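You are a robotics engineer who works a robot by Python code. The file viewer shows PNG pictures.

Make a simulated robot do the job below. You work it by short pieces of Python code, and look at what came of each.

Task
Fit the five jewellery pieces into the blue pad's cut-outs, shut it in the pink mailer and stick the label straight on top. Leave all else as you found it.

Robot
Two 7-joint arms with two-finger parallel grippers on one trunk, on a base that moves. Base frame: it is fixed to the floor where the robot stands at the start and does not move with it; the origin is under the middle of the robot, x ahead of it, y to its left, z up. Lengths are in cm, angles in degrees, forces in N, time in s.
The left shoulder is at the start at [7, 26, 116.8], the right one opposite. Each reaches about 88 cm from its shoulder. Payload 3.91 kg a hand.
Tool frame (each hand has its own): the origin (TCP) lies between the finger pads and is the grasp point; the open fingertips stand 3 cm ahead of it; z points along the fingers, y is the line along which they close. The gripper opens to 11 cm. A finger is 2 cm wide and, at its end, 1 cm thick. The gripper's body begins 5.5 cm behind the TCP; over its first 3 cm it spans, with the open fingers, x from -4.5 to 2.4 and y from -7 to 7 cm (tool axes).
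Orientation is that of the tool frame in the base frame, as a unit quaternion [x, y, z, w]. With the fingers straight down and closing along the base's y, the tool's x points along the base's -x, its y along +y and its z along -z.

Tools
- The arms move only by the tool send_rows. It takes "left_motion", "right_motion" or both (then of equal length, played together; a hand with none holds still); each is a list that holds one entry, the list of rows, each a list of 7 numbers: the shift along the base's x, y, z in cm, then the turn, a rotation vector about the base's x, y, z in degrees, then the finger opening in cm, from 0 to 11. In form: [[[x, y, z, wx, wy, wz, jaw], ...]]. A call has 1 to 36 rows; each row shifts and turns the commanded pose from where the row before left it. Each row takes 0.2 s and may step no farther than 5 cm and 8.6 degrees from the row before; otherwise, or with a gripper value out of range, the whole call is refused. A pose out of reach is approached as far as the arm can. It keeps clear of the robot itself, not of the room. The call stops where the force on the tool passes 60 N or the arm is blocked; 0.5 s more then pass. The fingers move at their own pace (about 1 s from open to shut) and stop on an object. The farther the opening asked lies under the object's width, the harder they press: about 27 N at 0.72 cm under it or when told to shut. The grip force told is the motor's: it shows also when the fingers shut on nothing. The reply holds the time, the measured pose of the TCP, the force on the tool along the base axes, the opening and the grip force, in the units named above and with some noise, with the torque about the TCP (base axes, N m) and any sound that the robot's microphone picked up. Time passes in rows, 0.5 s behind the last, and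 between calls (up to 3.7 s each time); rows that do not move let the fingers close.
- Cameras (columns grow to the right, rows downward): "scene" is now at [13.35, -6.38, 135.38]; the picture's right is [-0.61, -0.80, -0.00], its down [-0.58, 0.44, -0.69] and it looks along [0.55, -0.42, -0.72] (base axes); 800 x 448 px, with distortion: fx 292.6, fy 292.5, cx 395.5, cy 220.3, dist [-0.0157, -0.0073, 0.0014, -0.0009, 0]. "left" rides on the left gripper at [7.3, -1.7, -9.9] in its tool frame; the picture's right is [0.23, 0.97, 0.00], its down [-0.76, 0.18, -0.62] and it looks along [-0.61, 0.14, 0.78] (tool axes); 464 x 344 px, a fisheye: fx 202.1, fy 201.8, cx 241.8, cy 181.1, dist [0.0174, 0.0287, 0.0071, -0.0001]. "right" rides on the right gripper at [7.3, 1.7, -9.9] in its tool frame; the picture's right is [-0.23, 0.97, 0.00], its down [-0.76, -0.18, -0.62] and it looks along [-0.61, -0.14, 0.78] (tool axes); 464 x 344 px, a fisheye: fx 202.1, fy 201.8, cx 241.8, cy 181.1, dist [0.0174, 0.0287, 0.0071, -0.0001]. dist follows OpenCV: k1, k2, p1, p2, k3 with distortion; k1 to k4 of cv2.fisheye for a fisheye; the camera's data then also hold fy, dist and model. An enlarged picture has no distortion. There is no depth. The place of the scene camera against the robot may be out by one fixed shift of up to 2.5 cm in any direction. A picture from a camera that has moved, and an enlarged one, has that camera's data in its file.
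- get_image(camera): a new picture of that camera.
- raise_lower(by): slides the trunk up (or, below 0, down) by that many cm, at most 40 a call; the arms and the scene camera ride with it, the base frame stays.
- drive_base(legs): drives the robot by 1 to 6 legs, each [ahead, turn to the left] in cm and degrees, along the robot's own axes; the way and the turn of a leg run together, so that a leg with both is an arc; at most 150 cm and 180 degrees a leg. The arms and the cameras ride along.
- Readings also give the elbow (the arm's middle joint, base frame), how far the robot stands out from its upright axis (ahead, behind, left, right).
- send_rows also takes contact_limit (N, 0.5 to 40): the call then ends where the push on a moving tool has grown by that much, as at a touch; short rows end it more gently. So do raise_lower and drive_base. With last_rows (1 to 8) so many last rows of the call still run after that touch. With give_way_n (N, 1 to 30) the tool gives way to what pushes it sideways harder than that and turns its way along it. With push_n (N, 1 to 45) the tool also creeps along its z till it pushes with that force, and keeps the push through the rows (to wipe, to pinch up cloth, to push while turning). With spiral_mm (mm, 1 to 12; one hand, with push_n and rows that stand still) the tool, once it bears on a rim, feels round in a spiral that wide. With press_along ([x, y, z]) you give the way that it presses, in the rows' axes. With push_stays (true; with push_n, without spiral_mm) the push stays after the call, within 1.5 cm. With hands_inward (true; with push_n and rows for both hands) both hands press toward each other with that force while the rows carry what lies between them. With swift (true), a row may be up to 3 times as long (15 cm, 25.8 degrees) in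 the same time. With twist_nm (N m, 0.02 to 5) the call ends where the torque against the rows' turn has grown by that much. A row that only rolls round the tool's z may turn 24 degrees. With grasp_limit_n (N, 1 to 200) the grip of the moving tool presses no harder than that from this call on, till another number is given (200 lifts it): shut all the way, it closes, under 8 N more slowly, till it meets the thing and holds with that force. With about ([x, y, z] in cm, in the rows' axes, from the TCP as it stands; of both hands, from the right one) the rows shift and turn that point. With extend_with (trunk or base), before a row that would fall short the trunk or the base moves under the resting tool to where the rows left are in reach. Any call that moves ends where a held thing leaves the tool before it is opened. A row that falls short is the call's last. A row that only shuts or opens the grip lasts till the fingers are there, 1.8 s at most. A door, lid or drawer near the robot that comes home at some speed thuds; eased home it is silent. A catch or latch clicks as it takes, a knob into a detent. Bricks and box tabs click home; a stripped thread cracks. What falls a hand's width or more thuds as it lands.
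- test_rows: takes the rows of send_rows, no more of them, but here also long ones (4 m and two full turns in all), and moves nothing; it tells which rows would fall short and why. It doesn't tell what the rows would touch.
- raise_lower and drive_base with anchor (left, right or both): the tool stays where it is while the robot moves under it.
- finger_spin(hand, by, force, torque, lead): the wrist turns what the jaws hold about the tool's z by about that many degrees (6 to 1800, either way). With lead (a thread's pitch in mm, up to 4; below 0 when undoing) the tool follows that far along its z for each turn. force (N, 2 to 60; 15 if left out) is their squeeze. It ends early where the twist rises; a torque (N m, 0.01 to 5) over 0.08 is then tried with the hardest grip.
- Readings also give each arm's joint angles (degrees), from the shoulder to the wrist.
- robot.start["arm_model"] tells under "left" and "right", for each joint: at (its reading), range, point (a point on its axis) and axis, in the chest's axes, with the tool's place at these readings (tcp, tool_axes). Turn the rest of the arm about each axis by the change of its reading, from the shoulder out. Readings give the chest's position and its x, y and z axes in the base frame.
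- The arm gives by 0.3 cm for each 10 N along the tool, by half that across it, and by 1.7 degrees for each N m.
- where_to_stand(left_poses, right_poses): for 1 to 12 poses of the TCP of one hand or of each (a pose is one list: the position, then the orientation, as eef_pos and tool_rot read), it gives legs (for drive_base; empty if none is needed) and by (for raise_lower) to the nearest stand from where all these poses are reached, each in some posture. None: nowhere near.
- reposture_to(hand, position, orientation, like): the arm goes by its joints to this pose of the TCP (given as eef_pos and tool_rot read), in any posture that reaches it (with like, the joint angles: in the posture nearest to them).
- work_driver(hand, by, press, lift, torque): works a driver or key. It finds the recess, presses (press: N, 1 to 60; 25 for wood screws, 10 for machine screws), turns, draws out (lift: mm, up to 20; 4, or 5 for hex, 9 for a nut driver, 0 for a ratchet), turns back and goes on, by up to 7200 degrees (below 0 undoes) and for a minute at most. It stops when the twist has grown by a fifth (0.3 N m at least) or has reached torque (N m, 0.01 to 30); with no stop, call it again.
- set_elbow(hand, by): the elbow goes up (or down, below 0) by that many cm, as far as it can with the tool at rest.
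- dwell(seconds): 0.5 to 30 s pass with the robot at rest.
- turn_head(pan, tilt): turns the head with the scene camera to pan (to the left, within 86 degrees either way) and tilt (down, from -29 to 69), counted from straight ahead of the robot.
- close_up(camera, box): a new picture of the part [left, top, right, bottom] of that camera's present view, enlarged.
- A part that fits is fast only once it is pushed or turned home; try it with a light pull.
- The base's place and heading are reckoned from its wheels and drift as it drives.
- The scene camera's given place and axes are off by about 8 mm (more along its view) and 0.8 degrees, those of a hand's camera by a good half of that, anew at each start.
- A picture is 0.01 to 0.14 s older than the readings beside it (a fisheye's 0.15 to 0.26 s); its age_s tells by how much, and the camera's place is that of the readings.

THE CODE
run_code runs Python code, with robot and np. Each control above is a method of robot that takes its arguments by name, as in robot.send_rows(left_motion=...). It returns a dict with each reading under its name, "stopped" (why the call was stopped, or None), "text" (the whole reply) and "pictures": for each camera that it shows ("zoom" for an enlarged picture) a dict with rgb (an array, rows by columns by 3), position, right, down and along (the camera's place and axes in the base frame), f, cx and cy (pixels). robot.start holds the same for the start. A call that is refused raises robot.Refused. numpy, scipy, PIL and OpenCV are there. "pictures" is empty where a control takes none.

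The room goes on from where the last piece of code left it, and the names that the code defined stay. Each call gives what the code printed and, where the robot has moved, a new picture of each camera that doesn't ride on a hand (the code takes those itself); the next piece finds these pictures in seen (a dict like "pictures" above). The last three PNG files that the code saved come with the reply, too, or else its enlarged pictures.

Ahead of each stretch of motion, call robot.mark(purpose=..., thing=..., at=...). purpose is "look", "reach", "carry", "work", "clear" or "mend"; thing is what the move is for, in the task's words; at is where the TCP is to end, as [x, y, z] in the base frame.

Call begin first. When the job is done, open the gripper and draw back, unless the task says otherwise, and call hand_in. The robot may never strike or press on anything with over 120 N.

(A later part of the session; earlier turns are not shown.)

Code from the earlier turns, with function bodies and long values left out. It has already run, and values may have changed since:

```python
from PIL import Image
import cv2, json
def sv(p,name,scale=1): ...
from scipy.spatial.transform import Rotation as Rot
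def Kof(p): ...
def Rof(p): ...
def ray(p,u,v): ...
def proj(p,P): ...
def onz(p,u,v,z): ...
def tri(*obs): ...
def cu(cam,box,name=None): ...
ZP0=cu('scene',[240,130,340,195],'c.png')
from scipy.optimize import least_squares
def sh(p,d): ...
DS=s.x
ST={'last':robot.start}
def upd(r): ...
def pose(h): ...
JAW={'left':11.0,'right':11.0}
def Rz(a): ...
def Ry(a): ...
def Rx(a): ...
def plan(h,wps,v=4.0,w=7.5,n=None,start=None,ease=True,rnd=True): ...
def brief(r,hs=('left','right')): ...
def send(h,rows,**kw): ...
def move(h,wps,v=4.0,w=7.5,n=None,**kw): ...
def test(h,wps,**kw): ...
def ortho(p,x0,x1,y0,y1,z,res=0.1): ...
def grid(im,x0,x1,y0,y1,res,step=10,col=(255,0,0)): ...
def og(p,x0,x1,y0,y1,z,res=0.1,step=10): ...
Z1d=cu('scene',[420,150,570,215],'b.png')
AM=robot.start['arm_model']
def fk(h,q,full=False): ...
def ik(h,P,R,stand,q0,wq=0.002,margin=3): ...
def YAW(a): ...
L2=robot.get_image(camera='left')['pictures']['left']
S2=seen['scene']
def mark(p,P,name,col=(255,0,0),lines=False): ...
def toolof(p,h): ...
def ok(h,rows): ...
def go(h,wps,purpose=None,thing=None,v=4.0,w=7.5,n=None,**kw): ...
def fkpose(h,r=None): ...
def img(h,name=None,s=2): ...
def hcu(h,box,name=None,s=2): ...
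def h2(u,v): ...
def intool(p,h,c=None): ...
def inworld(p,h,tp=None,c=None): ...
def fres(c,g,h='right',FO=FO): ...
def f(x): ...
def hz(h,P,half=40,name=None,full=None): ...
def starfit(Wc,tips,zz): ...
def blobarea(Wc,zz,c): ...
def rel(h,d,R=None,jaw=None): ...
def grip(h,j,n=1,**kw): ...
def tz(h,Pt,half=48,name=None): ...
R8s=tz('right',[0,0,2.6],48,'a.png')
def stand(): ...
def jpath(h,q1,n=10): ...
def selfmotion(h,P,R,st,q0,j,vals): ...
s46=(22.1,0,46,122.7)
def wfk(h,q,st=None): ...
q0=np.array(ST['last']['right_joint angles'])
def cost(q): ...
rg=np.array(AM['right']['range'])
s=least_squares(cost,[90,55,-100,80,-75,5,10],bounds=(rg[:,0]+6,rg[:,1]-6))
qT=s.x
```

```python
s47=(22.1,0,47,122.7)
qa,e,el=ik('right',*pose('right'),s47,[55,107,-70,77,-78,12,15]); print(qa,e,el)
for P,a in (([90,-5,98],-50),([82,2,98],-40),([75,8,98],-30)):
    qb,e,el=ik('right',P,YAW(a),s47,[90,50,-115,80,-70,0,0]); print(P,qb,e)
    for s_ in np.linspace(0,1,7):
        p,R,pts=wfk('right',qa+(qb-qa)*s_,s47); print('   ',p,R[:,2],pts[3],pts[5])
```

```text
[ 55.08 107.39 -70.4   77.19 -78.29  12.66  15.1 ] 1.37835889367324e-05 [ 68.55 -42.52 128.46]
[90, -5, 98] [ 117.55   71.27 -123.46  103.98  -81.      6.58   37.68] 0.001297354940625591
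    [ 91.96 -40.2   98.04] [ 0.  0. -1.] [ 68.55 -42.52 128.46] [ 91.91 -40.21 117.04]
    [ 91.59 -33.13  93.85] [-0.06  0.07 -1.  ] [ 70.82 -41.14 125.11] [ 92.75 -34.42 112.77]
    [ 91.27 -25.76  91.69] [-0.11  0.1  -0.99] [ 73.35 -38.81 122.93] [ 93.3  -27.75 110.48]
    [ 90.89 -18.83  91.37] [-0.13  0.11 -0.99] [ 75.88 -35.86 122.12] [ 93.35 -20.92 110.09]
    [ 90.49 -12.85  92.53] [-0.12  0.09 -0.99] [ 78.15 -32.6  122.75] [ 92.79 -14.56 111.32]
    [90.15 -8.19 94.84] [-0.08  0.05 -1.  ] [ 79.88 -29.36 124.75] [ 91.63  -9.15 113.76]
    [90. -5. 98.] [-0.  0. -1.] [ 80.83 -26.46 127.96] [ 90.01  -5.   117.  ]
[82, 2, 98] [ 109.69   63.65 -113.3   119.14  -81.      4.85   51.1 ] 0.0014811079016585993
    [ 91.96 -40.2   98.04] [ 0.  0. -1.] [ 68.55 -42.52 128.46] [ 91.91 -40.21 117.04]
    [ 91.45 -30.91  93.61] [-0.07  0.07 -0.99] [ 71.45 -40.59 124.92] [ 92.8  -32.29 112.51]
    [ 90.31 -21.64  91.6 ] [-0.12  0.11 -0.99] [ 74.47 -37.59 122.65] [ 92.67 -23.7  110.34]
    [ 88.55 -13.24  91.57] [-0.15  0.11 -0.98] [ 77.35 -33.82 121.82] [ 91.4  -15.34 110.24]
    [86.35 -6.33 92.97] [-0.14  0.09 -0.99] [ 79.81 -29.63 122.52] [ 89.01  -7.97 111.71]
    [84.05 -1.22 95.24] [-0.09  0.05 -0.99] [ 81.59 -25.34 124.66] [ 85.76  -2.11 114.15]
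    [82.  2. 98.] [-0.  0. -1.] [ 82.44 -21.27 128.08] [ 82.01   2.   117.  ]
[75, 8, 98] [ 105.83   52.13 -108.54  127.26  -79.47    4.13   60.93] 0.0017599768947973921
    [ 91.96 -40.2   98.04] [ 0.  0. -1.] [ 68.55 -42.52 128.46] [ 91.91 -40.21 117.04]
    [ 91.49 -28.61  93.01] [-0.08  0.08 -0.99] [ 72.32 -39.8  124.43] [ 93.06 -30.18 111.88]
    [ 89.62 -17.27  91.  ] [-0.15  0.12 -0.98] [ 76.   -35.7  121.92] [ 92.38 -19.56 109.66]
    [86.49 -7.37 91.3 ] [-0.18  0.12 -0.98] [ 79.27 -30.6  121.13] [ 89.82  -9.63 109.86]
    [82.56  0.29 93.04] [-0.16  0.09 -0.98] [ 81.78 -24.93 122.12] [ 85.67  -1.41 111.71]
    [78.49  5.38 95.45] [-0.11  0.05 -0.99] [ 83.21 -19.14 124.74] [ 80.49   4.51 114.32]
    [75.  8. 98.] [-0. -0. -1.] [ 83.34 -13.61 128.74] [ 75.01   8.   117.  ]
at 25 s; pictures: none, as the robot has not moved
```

```python
R8=img('right')
robot.mark(purpose='carry',thing='star jewellery piece',at=[92,-40,98])
r=upd(robot.drive_base(legs=[[0,9]],anchor='right')); brief(r,('right',)); print(stand())
path=lambda: plan('right',[([88,-18,96],YAW(-65),0),([68,9,92],YAW(-23),0),([67,9,85],YAW(-23),0)])
if not ok('right',path()):
    r=upd(robot.set_elbow(hand='right',by=127.5-r['right_elbow'][2])); brief(r,('right',))
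    print(ok('right',path()))
R9=img('right','r.png')
```

```text
t 27.6 stopped: None
  right [92.16, -39.99, 98.11] [0.737, -0.676, 0.0, -0.004] F [-0.7, 0.1, 0.2] T [0.01, 0.0, 0.03] jaw 3.15 10.5 q [13.1, 116.8, -63.8, 85.5, -41.8, 29.4, 32.6] elb [70.45, -37.7, 137.25]
(22.25, 0.09, np.float64(47.26534921121784), 122.75)
right hand would fall short: row 15, 16, 17 (row 15: joint 1, 2 at its end (1 is at the shoulder); short by 0.7 cm and 1.0 degrees; another posture of the arm reaches the last pose; with extend_with the robot looks for a place from which the rows are in reach)
t 29.4 stopped: None
  right [92.14, -39.87, 98.05] [0.738, -0.675, 0.0, -0.003] F [0.2, 0.1, -0.3] T [0.02, -0.01, 0.01] jaw 3.15 9.7 q [61.9, 107.1, -73.3, 76.6, -81.3, 10.2, 13.7] elb [68.49, -42.62, 127.45]
right hand would fall short: row 15, 16, 17 (row 15: joint 1, 2 at its end (1 is at the shoulder); short by 0.5 cm and 0.0 degrees; another posture of the arm reaches the last pose; with extend_with the robot looks for a place from which the rows are in reach)
False
at 29 s; pictures: scene, r.png
```

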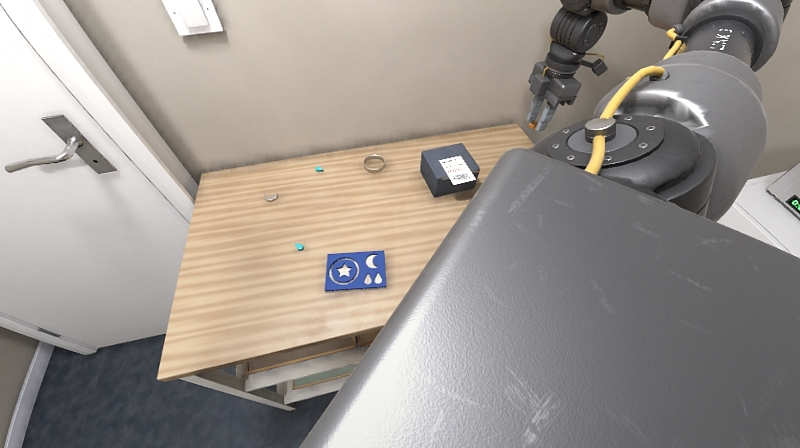

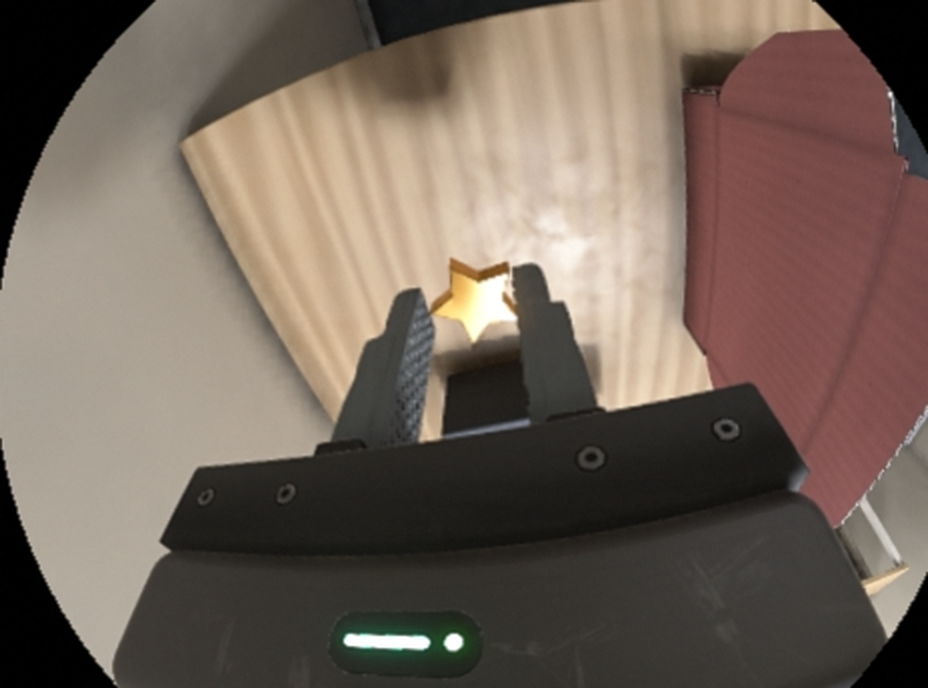

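```python
S4=seen['scene']; ST4=ST['last']
Z4p=cu('scene',[280,230,400,300]); Z4f=cu('scene',[250,135,400,220]); Z4l=cu('scene',[400,135,510,205],'a.png'); Z4s=cu('scene',[500,70,600,140],'b.png')
print('label corners',tri((sh(Z1d,DS),615,312),(sh(ZP0,DS),492,221),(sh(S2,DS),550,280),(L2,95/2,363/2)))
q0=np.array(ST['last']['right_joint angles'])
def cost(q):
    res=[]
    for s_ in np.linspace(0.1,1,10):
        p,R,pts=wfk('right',q0+(q-q0)*s_)
        res+= [3*max(0,94.3-p[2])]
    res+=list((p-[73,6,99])*0.2)+list(np.degrees((Rot.from_matrix(R)*YAW(-28).inv()).as_rotvec())*0.15)
    return np.array(res)
s=least_squares(cost,[100,55,-100,120,-75,5,50],bounds=(rg[:,0]+7,rg[:,1]-7)); qT=s.x; print(qT,s.cost); jpath('right',qT)
```

```text
label corners (array([ 85.38, -26.58,  84.43]), array([0.51, 0.5 , 0.54, 0.7 ]))
[ 120.37   56.4  -112.31  137.    -77.     13.93   64.59] 0.6847978686625535
    [ 92.18 -40.01  98.18] [ 0.01  0.   -1.  ] elb [ 68.61 -42.73 127.53]
    [ 92.47 -32.23  95.65] [-0.03  0.08 -1.  ] elb [ 70.81 -41.24 125.34]
    [ 92.01 -24.5   94.38] [-0.07  0.14 -0.99] elb [ 73.03 -39.27 123.73]
    [ 90.79 -17.18  94.21] [-0.1   0.19 -0.98] elb [ 75.19 -36.91 122.76]
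    [ 88.88 -10.59  94.9 ] [-0.13  0.21 -0.97] elb [ 77.22 -34.26 122.47]
    [86.38 -4.99 96.19] [-0.16  0.21 -0.96] elb [ 79.02 -31.41 122.85]
    [83.48 -0.51 97.82] [-0.17  0.2  -0.96] elb [ 80.52 -28.48 123.9 ]
    [80.41  2.74 99.55] [-0.16  0.18 -0.97] elb [ 81.64 -25.54 125.57]
    [ 77.4    4.78 101.23] [-0.14  0.14 -0.98] elb [ 82.32 -22.71 127.8 ]
    [ 74.67   5.66 102.74] [-0.1   0.09 -0.99] elb [ 82.49 -20.05 130.51]
    [ 72.44   5.5  104.09] [-0.04  0.04 -1.  ] elb [ 82.12 -17.63 133.61]
at 29 s; pictures: a.png, b.png
```

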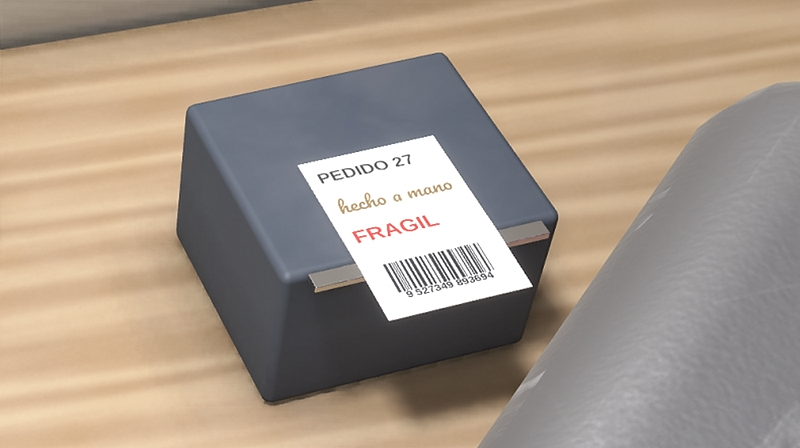

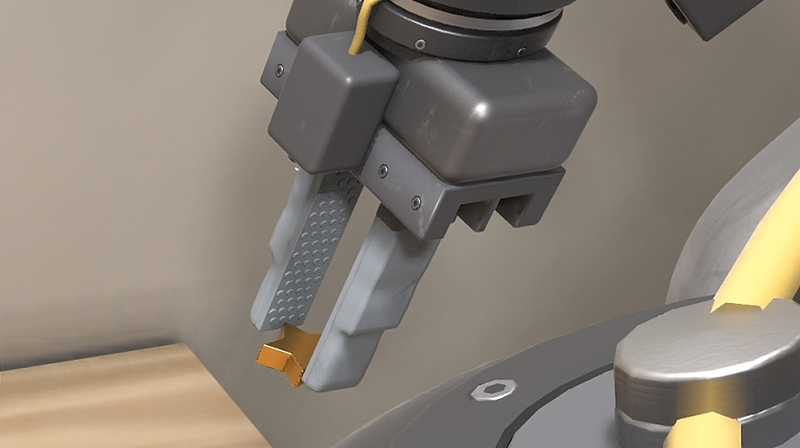

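```python
p,R,_=wfk('right',qT)
robot.mark(purpose='carry',thing='star jewellery piece',at=[round(float(x),1) for x in p])
r=upd(robot.reposture_to(hand='right',position=p.tolist(),orientation=Rot.from_matrix(R).as_quat().tolist(),like=qT.tolist())); brief(r,('right',))
R10=img('right','r.png')
R10p=hz('right',[66,6.5,81.3],60,'a.png',R10)
```

```text
Traceback (most recent call last):
  File "code33", line 4, in <module>
    r=upd(robot.reposture_to(hand='right',position=p.tolist(),orientation=Rot.from_matrix(R).as_quat().tolist(),like=qT.tolist())); brief(r,('right',))
          ~~~~~~~~~~~~~~~~~~^^^^^^^^^^^^^^^^^^^^^^^^^^^^^^^^^^^^^^^^^^^^^^^^^^^^^^^^^^^^^^^^^^^^^^^^^^^^^^^^^^^^^^^^^^^^^^^^^^^^^
Refused: it found no way there; nothing moved
at 29 s; pictures: scene
```

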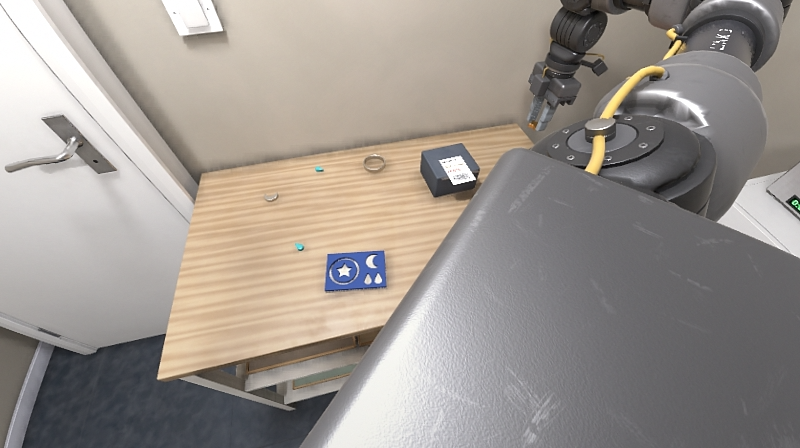

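```python
cands=[]
for tgt,a in (([80,2,99],-35),([86,-3,98],-45),([92,-9,98],-55)):
    def cost(q):
        res=[]
        for s_ in np.linspace(0.1,1,10):
            p,R,pts=wfk('right',q0+(q-q0)*s_)
            res+= [3*max(0,94.8-p[2])]
        res+=list((p-tgt)*0.3)+list(np.degrees((Rot.from_matrix(R)*YAW(a).inv()).as_rotvec())*0.1)
        return np.array(res)
    s=least_squares(cost,[100,55,-100,120,-70,5,50],bounds=(rg[:,0]+10,rg[:,1]-10)); cands.append(s.x); print(s.x,s.cost); jpath('right',s.x,5)
```

```text
[102.55  78.55 -98.89 127.95 -74.     4.59  42.75] 1.5385814873656622
    [ 92.18 -40.01  98.18] [ 0.01  0.   -1.  ] elb [ 68.61 -42.73 127.53]
    [ 92.43 -29.73  95.41] [-0.01  0.09 -1.  ] elb [ 71.04 -41.07 124.96]
    [ 91.21 -19.65  94.72] [-0.03  0.17 -0.99] elb [ 73.56 -38.73 123.32]
    [ 88.5  -10.65  95.64] [-0.04  0.22 -0.97] elb [ 75.99 -35.93 122.7 ]
    [84.53 -3.42 97.56] [-0.05  0.27 -0.96] elb [ 78.16 -32.84 123.16]
    [79.74  1.59 99.8 ] [-0.05  0.29 -0.96] elb [ 79.91 -29.68 124.65]
[ 87.94  84.97 -87.91 118.2  -74.     0.21  35.51] 1.3574964067853372
    [ 92.18 -40.01  98.18] [ 0.01  0.   -1.  ] elb [ 68.61 -42.73 127.53]
    [ 92.81 -32.17  95.96] [ 0.01  0.06 -1.  ] elb [ 70.52 -41.46 125.6 ]
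    [ 92.52 -24.24  94.9 ] [ 0.01  0.11 -0.99] elb [ 72.46 -39.81 124.13]
    [ 91.26 -16.59  94.87] [ 0.02  0.16 -0.99] elb [ 74.38 -37.84 123.14]
    [89.02 -9.58 95.67] [ 0.03  0.22 -0.98] elb [ 76.22 -35.63 122.66]
    [85.9  -3.51 97.06] [ 0.04  0.27 -0.96] elb [ 77.91 -33.23 122.72]
[ 85.14  88.48 -86.82 106.37 -74.    -0.52  30.02] 1.2129368388923782
    [ 92.18 -40.01  98.18] [ 0.01  0.   -1.  ] elb [ 68.61 -42.73 127.53]
    [ 93.15 -33.95  96.25] [ 0.02  0.04 -1.  ] elb [ 70.21 -41.7  125.84]
    [ 93.67 -27.67  95.13] [ 0.03  0.08 -1.  ] elb [ 71.84 -40.38 124.49]
    [ 93.65 -21.35  94.79] [ 0.06  0.13 -0.99] elb [ 73.47 -38.82 123.49]
    [ 93.05 -15.16  95.14] [ 0.08  0.17 -0.98] elb [ 75.06 -37.06 122.88]
    [91.86 -9.3  96.08] [ 0.1   0.23 -0.97] elb [ 76.58 -35.14 122.66]
at 29 s; pictures: none, as the robot has not moved
```

```python
def cost(q):
    res=[]
    for s_ in np.linspace(0.1,1,10):
        p,R,pts=wfk('right',q0+(q-q0)*s_); res+= [3*max(0,94.8-p[2])]
    res+=list((p-[80,3,100])*0.3)+list(np.degrees((Rot.from_matrix(R)*YAW(-35).inv()).as_rotvec())*0.1)+[max(0,q[1]-66)]
    return np.array(res)
s=least_squares(cost,[100,55,-100,120,-70,5,50],bounds=(rg[:,0]+10,rg[:,1]-10)); print(s.x); jpath('right',s.x,5)
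for qq in [s.x]+cands[:1]:
    p,R,_=wfk('right',qq)
    try:
        robot.mark(purpose='carry',thing='star jewellery piece',at=[round(float(x),1) for x in p])
        r=upd(robot.reposture_to(hand='right',position=p.tolist(),orientation=Rot.from_matrix(R).as_quat().tolist(),like=qq.tolist())); brief(r,('right',)); break
    except robot.Refused as e: print('refused',e)
R10=img('right','r.png')
```

```text
[ 124.84   66.16 -116.54  129.46  -74.     13.61   55.73]
    [ 92.18 -40.01  98.18] [ 0.01  0.   -1.  ] elb [ 68.61 -42.73 127.53]
    [ 92.44 -26.57  94.76] [-0.04  0.15 -0.99] elb [ 72.11 -40.15 124.01]
    [ 90.64 -13.95  95.16] [-0.09  0.23 -0.97] elb [ 75.67 -36.32 122.67]
    [86.93 -3.95 97.99] [-0.12  0.27 -0.96] elb [ 78.72 -31.92 123.68]
    [ 82.13   2.38 101.67] [-0.11  0.25 -0.96] elb [ 80.7  -27.59 126.89]
    [ 77.41   4.88 105.06] [-0.06  0.19 -0.98] elb [ 81.14 -23.94 131.88]
t 32.2 stopped: None
  right [77.42, 4.88, 105.08] [0.949, -0.3, -0.055, -0.083] F [0.0, -0.1, -0.1] T [-0.02, -0.01, 0.01] jaw 3.15 10.4 q [125.4, 66.1, -117.0, 129.5, -74.0, 13.7, 55.8] elb [81.03, -23.73, 131.92]
at 32 s; pictures: scene, r.png
```

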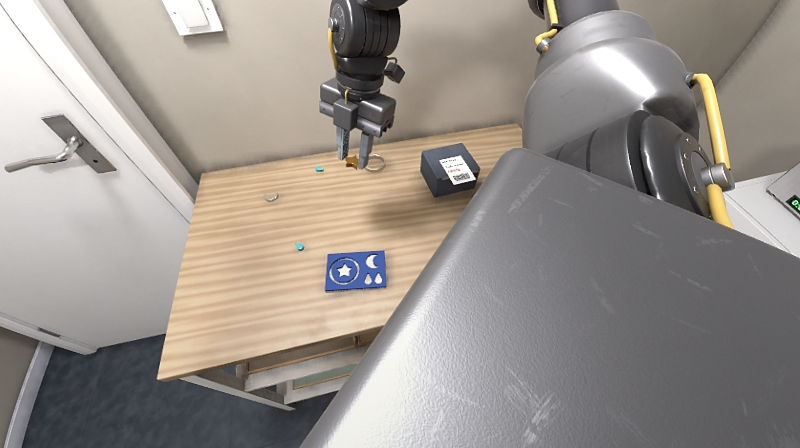

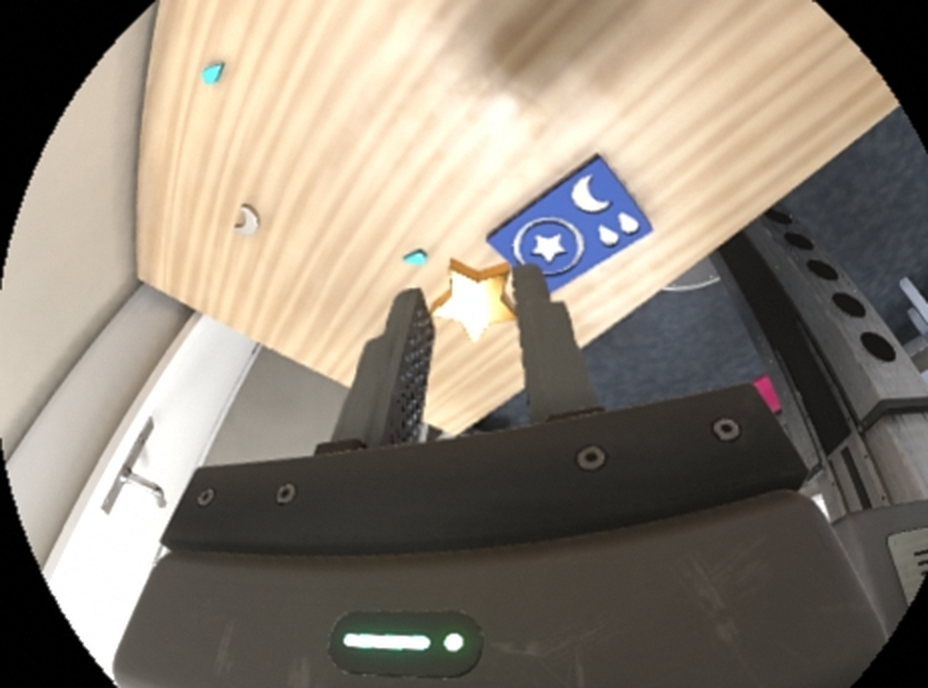

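```python
R10p=hcu('right',[235,65,335,165],'a.png')
Z5g=cu('scene',[320,125,390,185],'b.png')
Z5p=cu('scene',[310,238,400,302],'c.png'); ST5=ST['last']
R10d1=hcu('right',[170,90,250,170]); R10m=hcu('right',[84,70,164,150]); R10d2=hcu('right',[66,0,146,80])
```

```text
at 32 s; pictures: a.png, b.png, c.png
```

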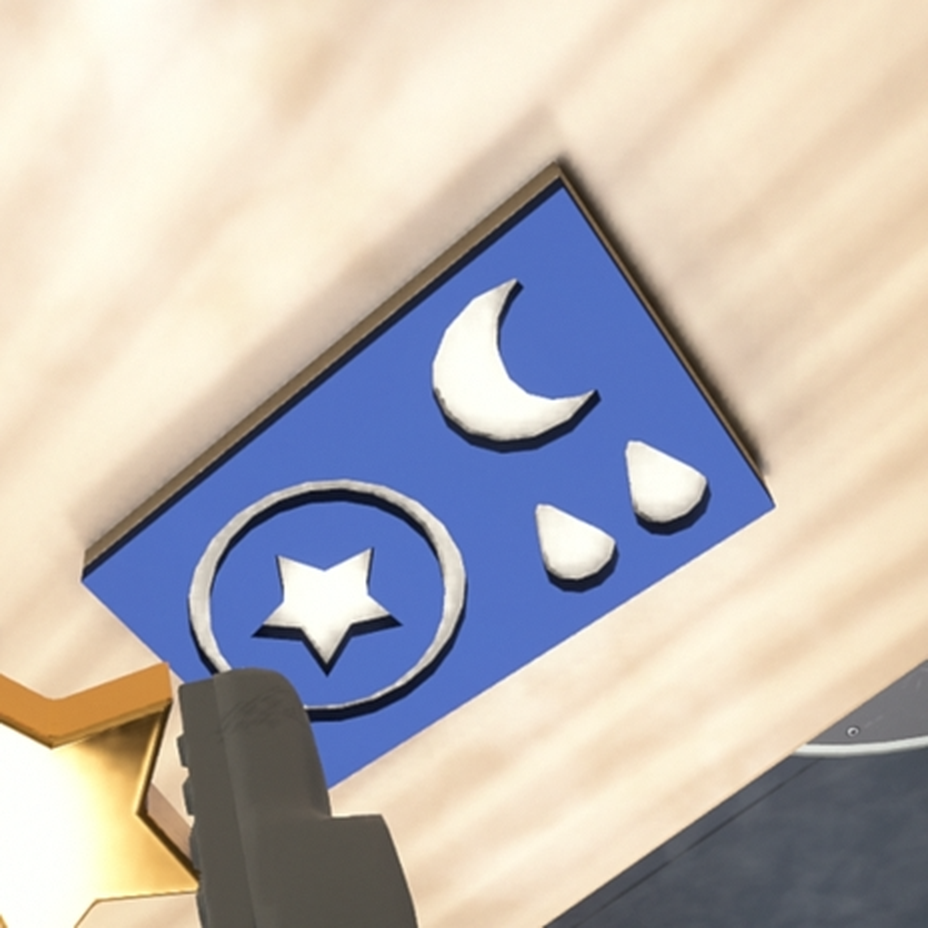

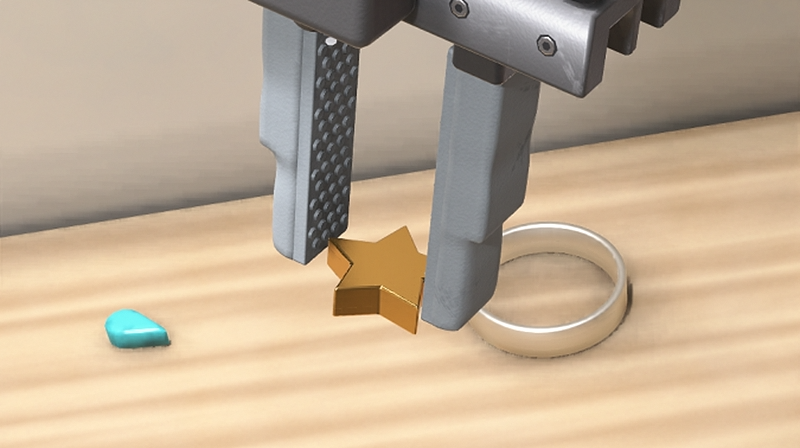

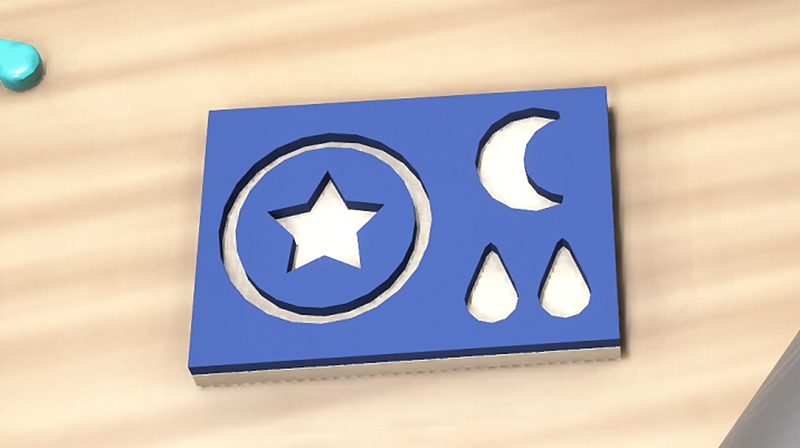

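```python
from scipy import ndimage as ndi
Wp=inworld(R10p,'right')
for zz in (81.3,81.6):
    A_,B_,C_=[onz(Wp,*h2(*a),zz) for a in ((82,580),(562,187),(775,506))]
    print(A_,B_,C_,np.linalg.norm(A_-B_),np.linalg.norm(C_-B_),np.degrees(np.arccos((A_-B_)@(C_-B_)/np.linalg.norm(A_-B_)/np.linalg.norm(C_-B_))))
    print(starfit(Wp,[h2(*a) for a in ((277,554),(374,546),(403,625),(327,678),(250,638))],zz))
    for hh in (.6,.7,1.5,1.7): print(hh,(proj(Wp,[A_-[0,0,hh],B_-[0,0,hh]])*2+.5).round(0).tolist())
    Sx=sh(Z5p,Rz(47.3).apply(DS))
    Q=np.array([onz(Sx,*a,zz) for a in ((209,110.5),(607,86),(620.5,339),(188.5,367))]); print(Q,np.linalg.norm(Q-np.roll(Q,-1,0),axis=1))
    for hh in (.6,.7,1.5,1.7): print(hh,proj(Sx,Q[2:]-[0,0,hh]).round(1).tolist())
```

```text
[71.43 13.89 81.3 ] [70.47  1.29 81.3 ] [61.79  1.95 81.3 ] 12.642823340877602 8.71344504705865 89.97568822423767
(array([66.76, 10.44, 81.3 ]), np.float64(1.9126939016255378), np.float64(67.5548598252809))
0.6 [[84.0, 566.0], [558.0, 175.0]]
0.7 [[84.0, 564.0], [557.0, 173.0]]
1.5 [[87.0, 546.0], [552.0, 157.0]]
1.7 [[87.0, 541.0], [551.0, 154.0]]
[[70.   13.73 81.3 ]
 [68.96  0.98 81.3 ]
 [60.22  1.72 81.3 ]
 [61.28 14.45 81.3 ]] [12.79  8.78 12.77  8.75]
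0.6 [[621.0, 347.3], [192.4, 375.2]]
0.7 [[621.0, 348.7], [193.1, 376.6]]
1.5 [[621.7, 359.7], [198.1, 387.3]]
1.7 [[621.8, 362.4], [199.4, 390.0]]
[71.54 13.74 81.6 ] [70.59  1.25 81.6 ] [61.98  1.91 81.6 ] 12.523457210417385 8.631177804196659 89.97568822423767
(array([66.91, 10.32, 81.6 ]), np.float64(1.8946353664679922), np.float64(67.55485982528101))
0.6 [[84.0, 566.0], [558.0, 175.0]]
0.7 [[84.0, 564.0], [557.0, 173.0]]
1.5 [[87.0, 545.0], [552.0, 157.0]]
1.7 [[87.0, 541.0], [551.0, 153.0]]
[[69.81 13.67 81.6 ]
 [68.78  1.   81.6 ]
 [60.08  1.73 81.6 ]
 [61.14 14.4  81.6 ]] [12.72  8.73 12.71  8.7 ]
0.6 [[621.0, 347.4], [192.4, 375.3]]
0.7 [[621.0, 348.8], [193.1, 376.6]]
1.5 [[621.7, 359.8], [198.2, 387.4]]
1.7 [[621.8, 362.5], [199.4, 390.1]]
at 32 s; pictures: none, as the robot has not moved
```

```python
PW,PL,PZ=8.70,12.66,81.3
cor=np.array([[PW/2,PL/2],[PW/2,-PL/2],[-PW/2,-PL/2],[-PW/2,PL/2]])
H=cv2.getPerspectiveTransform(cor.astype(np.float32),np.float32([(209,110.5),(607,86),(620.5,339),(188.5,367)]))
res=0.01; xs=np.arange(5,-5,-res); ys=np.arange(7,-7,-res); X,Y=np.meshgrid(xs,ys,indexing='ij')
uv=cv2.perspectiveTransform(np.stack([X,Y],-1).reshape(-1,1,2),H).reshape(X.shape+(2,)).astype(np.float32)
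rect=cv2.remap(Z5p['rgb'],uv[...,0],uv[...,1],cv2.INTER_CUBIC); g=cv2.GaussianBlur(rect,(0,0),1.5).astype(int)
m=((g[...,0]<160)&(g[...,2]>130)&(g[...,2]-g[...,0]>50)).astype(np.uint8); m=cv2.morphologyEx(m,cv2.MORPH_OPEN,np.ones((3,3)))
cs,_=cv2.findContours(m,cv2.RETR_LIST,cv2.CHAIN_APPROX_NONE); cs=sorted([c[:,0,:].astype(float) for c in cs if cv2.contourArea(c)>5000],key=lambda c:-cv2.contourArea(c.astype(np.float32)))
CON=[];EP=[];EN=[]
for c in cs:
    P=np.stack([5-c[:,1]*res,7-c[:,0]*res],1); Ps=ndi.gaussian_filter1d(P,3,axis=0,mode='wrap'); t=np.roll(Ps,-5,0)-np.roll(Ps,5,0); t/=np.linalg.norm(t,axis=1)[:,None]
    n=np.stack([t[:,1],-t[:,0]],1); q=Ps+n*0.06
    if m[np.round((5-q[:,0])/res).astype(int),np.round((7-q[:,1])/res).astype(int)].mean()>.5: n=-n
    Ps=Ps+n*0.005; CON.append(Ps); EP.append(Ps[::10]); EN.append(n[::10])
    print(len(P),Ps.mean(0),Ps.min(0),Ps.max(0),np.linalg.norm(Ps-Ps.mean(0),axis=1).mean())
EP=np.vstack(EP);EN=np.vstack(EN)
def xf(p,R,t):
    q=dict(p); q['position']=R.apply(np.array(p['position']))+t
    for k in('right','down','along'): q[k]=R.apply(np.array(p[k]))
    return q
def z0(P,z=0): P=np.atleast_2d(P); return np.c_[P[:,:2],np.full(len(P),float(z))]
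def topad(W,x):
    R=Rot.from_rotvec(np.radians([x[4],x[5],0]))*Rz(x[3]); return xf(W,R.inv(),-R.inv().apply(x[:3]))
def fitpad(W,x0,tilt=0.15,rads=(14,8,4,2.5,2),verbose=True):
    x=np.r_[x0[:4],0,0].astype(float); im=cv2.GaussianBlur(W['rgb'].astype(np.float32),(0,0),0.7); hh,ww=im.shape[:2]
    for rad in rads:
        C=topad(W,x); u=proj(C,z0(EP)); tt=proj(C,z0(EP+np.stack([-EN[:,1],EN[:,0]],1)*0.02))-u; nn=np.stack([tt[:,1],-tt[:,0]],1); nn/=np.linalg.norm(nn,axis=1)[:,None]
        nn*=np.sign(((proj(C,z0(EP+EN*0.02))-u)*nn).sum(1))[:,None]
        ss=np.arange(-rad-3,rad+3.01,0.25); pts=(u[:,None]+nn[:,None]*ss[None,:,None]).astype(np.float32)
        pr=cv2.remap(im,pts[...,0],pts[...,1],cv2.INTER_CUBIC); gm=np.linalg.norm(pr[:,14:-10]-pr[:,10:-14],axis=2); ins=pr[:,2:-22]
        okk=(ins[...,2]>1.55*ins[...,0])&(ins[...,2]>85)&(ins[...,2]>1.25*ins[...,1]); sc=gm*okk; k=sc.argmax(1); i=np.arange(len(k))
        good=(sc[i,k]>14)&(k>0)&(k<sc.shape[1]-1)&(u[:,0]>rad+4)&(u[:,0]<ww-rad-4)&(u[:,1]>rad+4)&(u[:,1]<hh-rad-4)
        tg_=u+nn*ss[12:-12][k][:,None]
        f=lambda y: np.r_[((proj(topad(W,y),z0(EP[good]))-tg_[good])*nn[good]).sum(1),np.repeat(y[4:6]/tilt*0.3,25)]
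        s=least_squares(f,x,loss='cauchy',f_scale=max(0.5,rad/5)); x=s.x
    e=f(x)[:-50]
    if verbose: print('pad',np.round(x,3).tolist(),'n',good.sum(),'inl',(abs(e)<1).sum(),'med',round(float(np.median(abs(e))),2))
    return x
def draw(p,curves,name,s=2,cols=((255,0,0),(0,255,0),(255,0,255),(255,255,0))):
    im=cv2.resize(p['rgb'],None,fx=s,fy=s,interpolation=cv2.INTER_CUBIC)
    for cvs,col in zip(curves,cols):
        for c in cvs: cv2.polylines(im,[np.round(((proj(p,c)+.5)*s-.5)*16).astype(np.int32)],True,col,1,cv2.LINE_AA,4)
    Image.fromarray(im).save(name)
PAD=fitpad(Wp,[66.6,7.92,81.3,-4.35]); draw(topad(Wp,PAD),[[z0(c) for c in CON]],'a.png')
PADS=fitpad(sh(Z5p,DS),[66.35,7.55,81.3,-4.7],tilt=1.0)
Image.fromarray(grid(rect,-5,5,-7,7,res,1)).resize((980,700)).save('b.png')
```

```text
4247 [0.   0.03] [-4.34 -6.3 ] [4.35 6.35] 6.064762822356261
1841 [0.01 2.51] [-3.23 -0.74] [3.26 5.75] 3.233725912896597
1548 [0.02 2.5 ] [-2.71 -0.23] [2.76 5.23] 2.7265056978388293
1078 [ 1.9 -3.5] [ 0.07 -4.78] [ 3.72 -2.09] 1.4517924305635237
1096 [0.01 2.5 ] [-1.48  0.75] [1.88 4.27] 1.4031895005309174
594 [-2.36 -2.54] [-3.55 -3.34] [-0.94 -1.74] 0.9565732773336928
594 [-2.36 -4.71] [-3.54 -5.51] [-0.94 -3.92] 0.9554817130333144
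pad [66.683, 7.859, 81.496, -4.4, 0.028, 0.016] n 947 inl 893 med 0.25
pad [66.051, 7.53, 81.903, -4.789, -0.137, 0.328] n 1058 inl 1035 med 0.25
at 32 s; pictures: a.png, b.png
```

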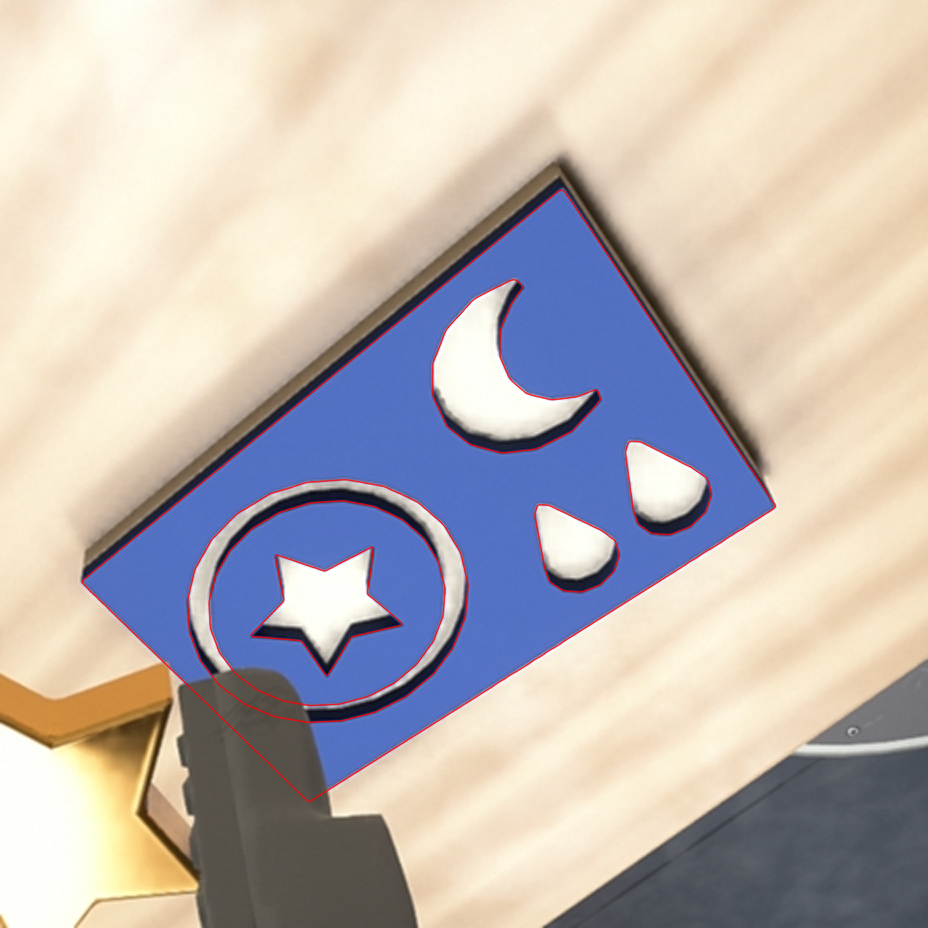

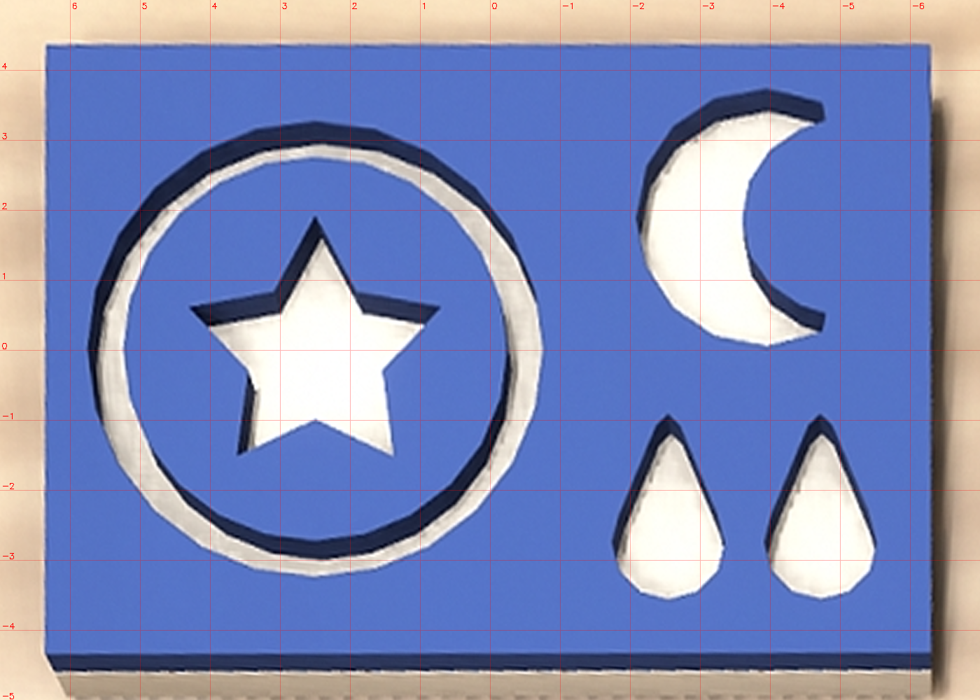

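```python
sc_,sr_,sa_=starfit(intool(R8s,'right'),[h2(*a) for a in ((377,303),(653,322),(703,548),(488,654),(289,520))],2.58); print(sc_,sr_,sa_)
def padT(x): return np.array(x[:3]),Rot.from_rotvec(np.radians([x[4],x[5],0]))*Rz(x[3])
def P2W(P,x=None):
    t,R=padT(PAD if x is None else x); return t+R.apply(P)
a=PAD[3]+72-90+(sa_-54)
tgt=P2W([0.01,2.5,1.0])-YAW(a).apply([sc_[0],sc_[1],3.5]); print(a,tgt)
def cam2rd(h,full): return pose(h)[0]-toolof(full,h)[0]
off=cam2rd('right',R10); print(off)
go('right',[(tgt+off+[1,0,5],YAW(a),0),(tgt+off,YAW(a),0)],'carry','star jewellery piece',v=3.5)
def look(name1='a.png',name2='b.png',Pc=(0,0,0),half=75):
    global PAD,PADS
    full=img('right'); Hh=hz('right',P2W(Pc),half,None,full); PAD=fitpad(inworld(Hh,'right'),PAD,rads=(20,12,6,3,2))
    Zs=cu('scene',[310,238,400,302]); PADS=fitpad(sh(Zs,DS),PADS,tilt=0.3)
    t,R=toolof(full,'right'); pt,pR=padT(PAD); tp=(pR.inv().apply(t-pt),pR.inv()*R)
    return full,Hh,topad(inworld(Hh,'right'),PAD),topad(sh(Zs,DS),PADS),tp
R11,H11,CH,CS,TP=look(Pc=(0,2,0))
def starpoly(c,R,a,zz): 
    an=np.radians(a+36*np.arange(10)); rr=np.where(np.arange(10)%2,R*0.525,R); return np.stack([c[0]+rr*np.cos(an),c[1]+rr*np.sin(an),np.full(10,zz)],1)
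T2P=lambda P: TP[0]+TP[1].apply(P)
sb,st_=T2P(starpoly(sc_,1.70,sa_,3.5)),T2P(starpoly(sc_,1.70,sa_,2.58)); print(sb.mean(0),np.degrees(np.arctan2(*(sb[0]-sb.mean(0))[1::-1]))%72)
draw(CH,[[z0(c) for c in CON],[sb,st_]],'a.png'); draw(CS,[[z0(c) for c in CON],[sb,st_]],'b.png')
```

```text
[0.05 0.21 2.58] 1.7088187295985098 53.7507931930406
-22.649485689156755 [66.92 10.56 86.  ]
[-0.29  0.02  0.18]
t 34.3 stopped: None
  right [66.67, 10.64, 86.25] [0.981, -0.195, -0.002, 0.001] F [0.7, -0.3, 1.0] T [-0.03, 0.03, 0.0] jaw 3.13 10.1 q [94.3, 36.4, -123.1, 128.6, -62.9, -15.4, 67.2] elb [82.6, -2.89, 123.49]
  > right joints allow a turn about the tool's z of: [100.0, -240.0]
pad [66.344, 8.016, 81.278, -4.515, 0.032, -0.08] n 528 inl 515 med 0.24
pad [66.046, 7.535, 81.912, -4.796, -0.086, 0.217] n 774 inl 757 med 0.24
[0.08 2.62 1.27] 0.24584891102902873
at 34 s; pictures: scene, a.png, b.png
```

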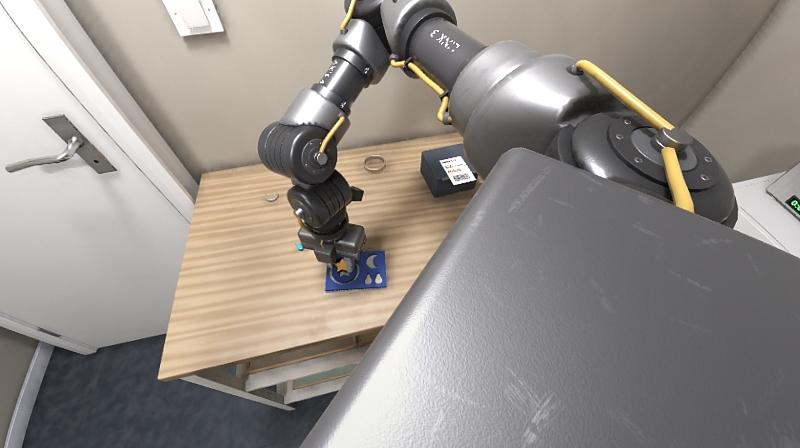

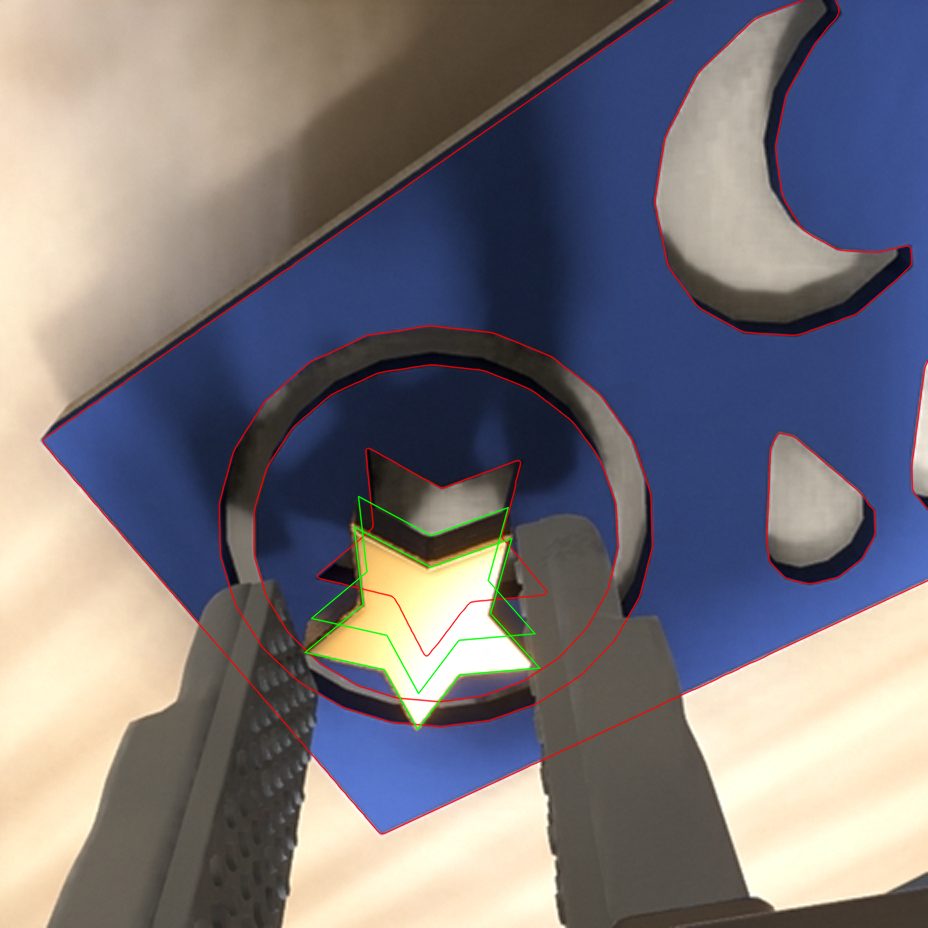

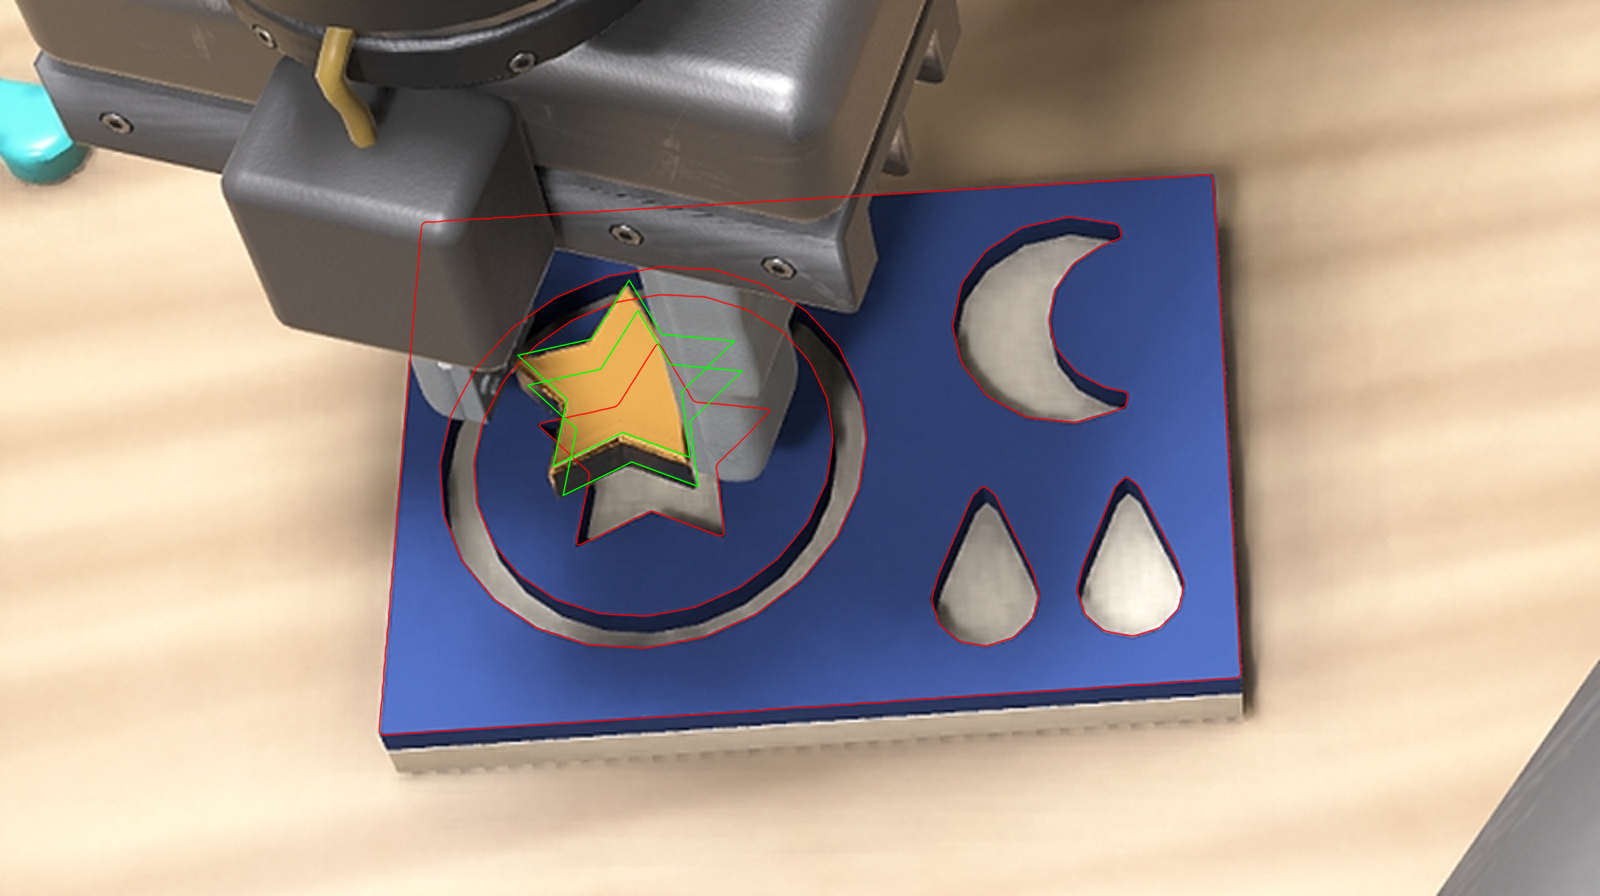

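```python
sc_=sc_+np.array([-0.04,-0.01,0.07]); zb=3.57
def step(h,d,n=3,rot=(0,0,0),jaw=None,lat_first=True,**kw):
    d=np.array(d,float); j=JAW[h] if jaw is None else jaw; m_=max(1,(n+1)//2) if lat_first else n
    rows=[[*(d[:2]/m_ if i<m_ else (0,0)),d[2]/n,*(np.array(rot)/m_ if i<m_ else (0,0,0)),j] for i in range(n)]
    return send(h,[list(map(float,r_)) for r_ in rows],**kw)
d=Rz(PAD[3]).apply([0.01,2.5,0.2]-T2P([sc_[0],sc_[1],zb])); print(d)
robot.mark(purpose='carry',thing='star jewellery piece',at=[66.6,10.5,84.6])
step('right',d,3)
R12,H12,CH,CS,TP=look(Pc=(0,2,0))
sb,st_=T2P(starpoly(sc_,1.71,sa_,zb)),T2P(starpoly(sc_,1.71,sa_,sc_[2])); print(sb.mean(0),np.degrees(np.arctan2(*(sb[0]-sb.mean(0))[1::-1]))%72)
draw(CH,[[],[sb,st_]],'a.png'); draw(CS,[[],[sb,st_]],'b.png')
```

```text
[-0.05 -0.14 -1.  ]
t 35.2 stopped: None
  right [66.65, 10.38, 85.25] [0.981, -0.195, -0.003, 0.0] F [-0.3, 0.4, -0.5] T [-0.01, 0.02, 0.01] jaw 3.13 9.8 q [92.8, 36.6, -123.5, 127.9, -62.3, -16.8, 66.2] elb [82.75, -2.99, 122.83]
  > right joints allow a turn about the tool's z of: [100.0, -240.0]
pad [66.556, 7.837, 80.983, -4.542, 0.065, -0.11] n 450 inl 435 med 0.24
pad [66.061, 7.544, 81.907, -4.8, -0.066, 0.199] n 711 inl 696 med 0.25
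[-0.01  2.4   0.39] 0.24845869603376514
at 35 s; pictures: scene, a.png, b.png
```

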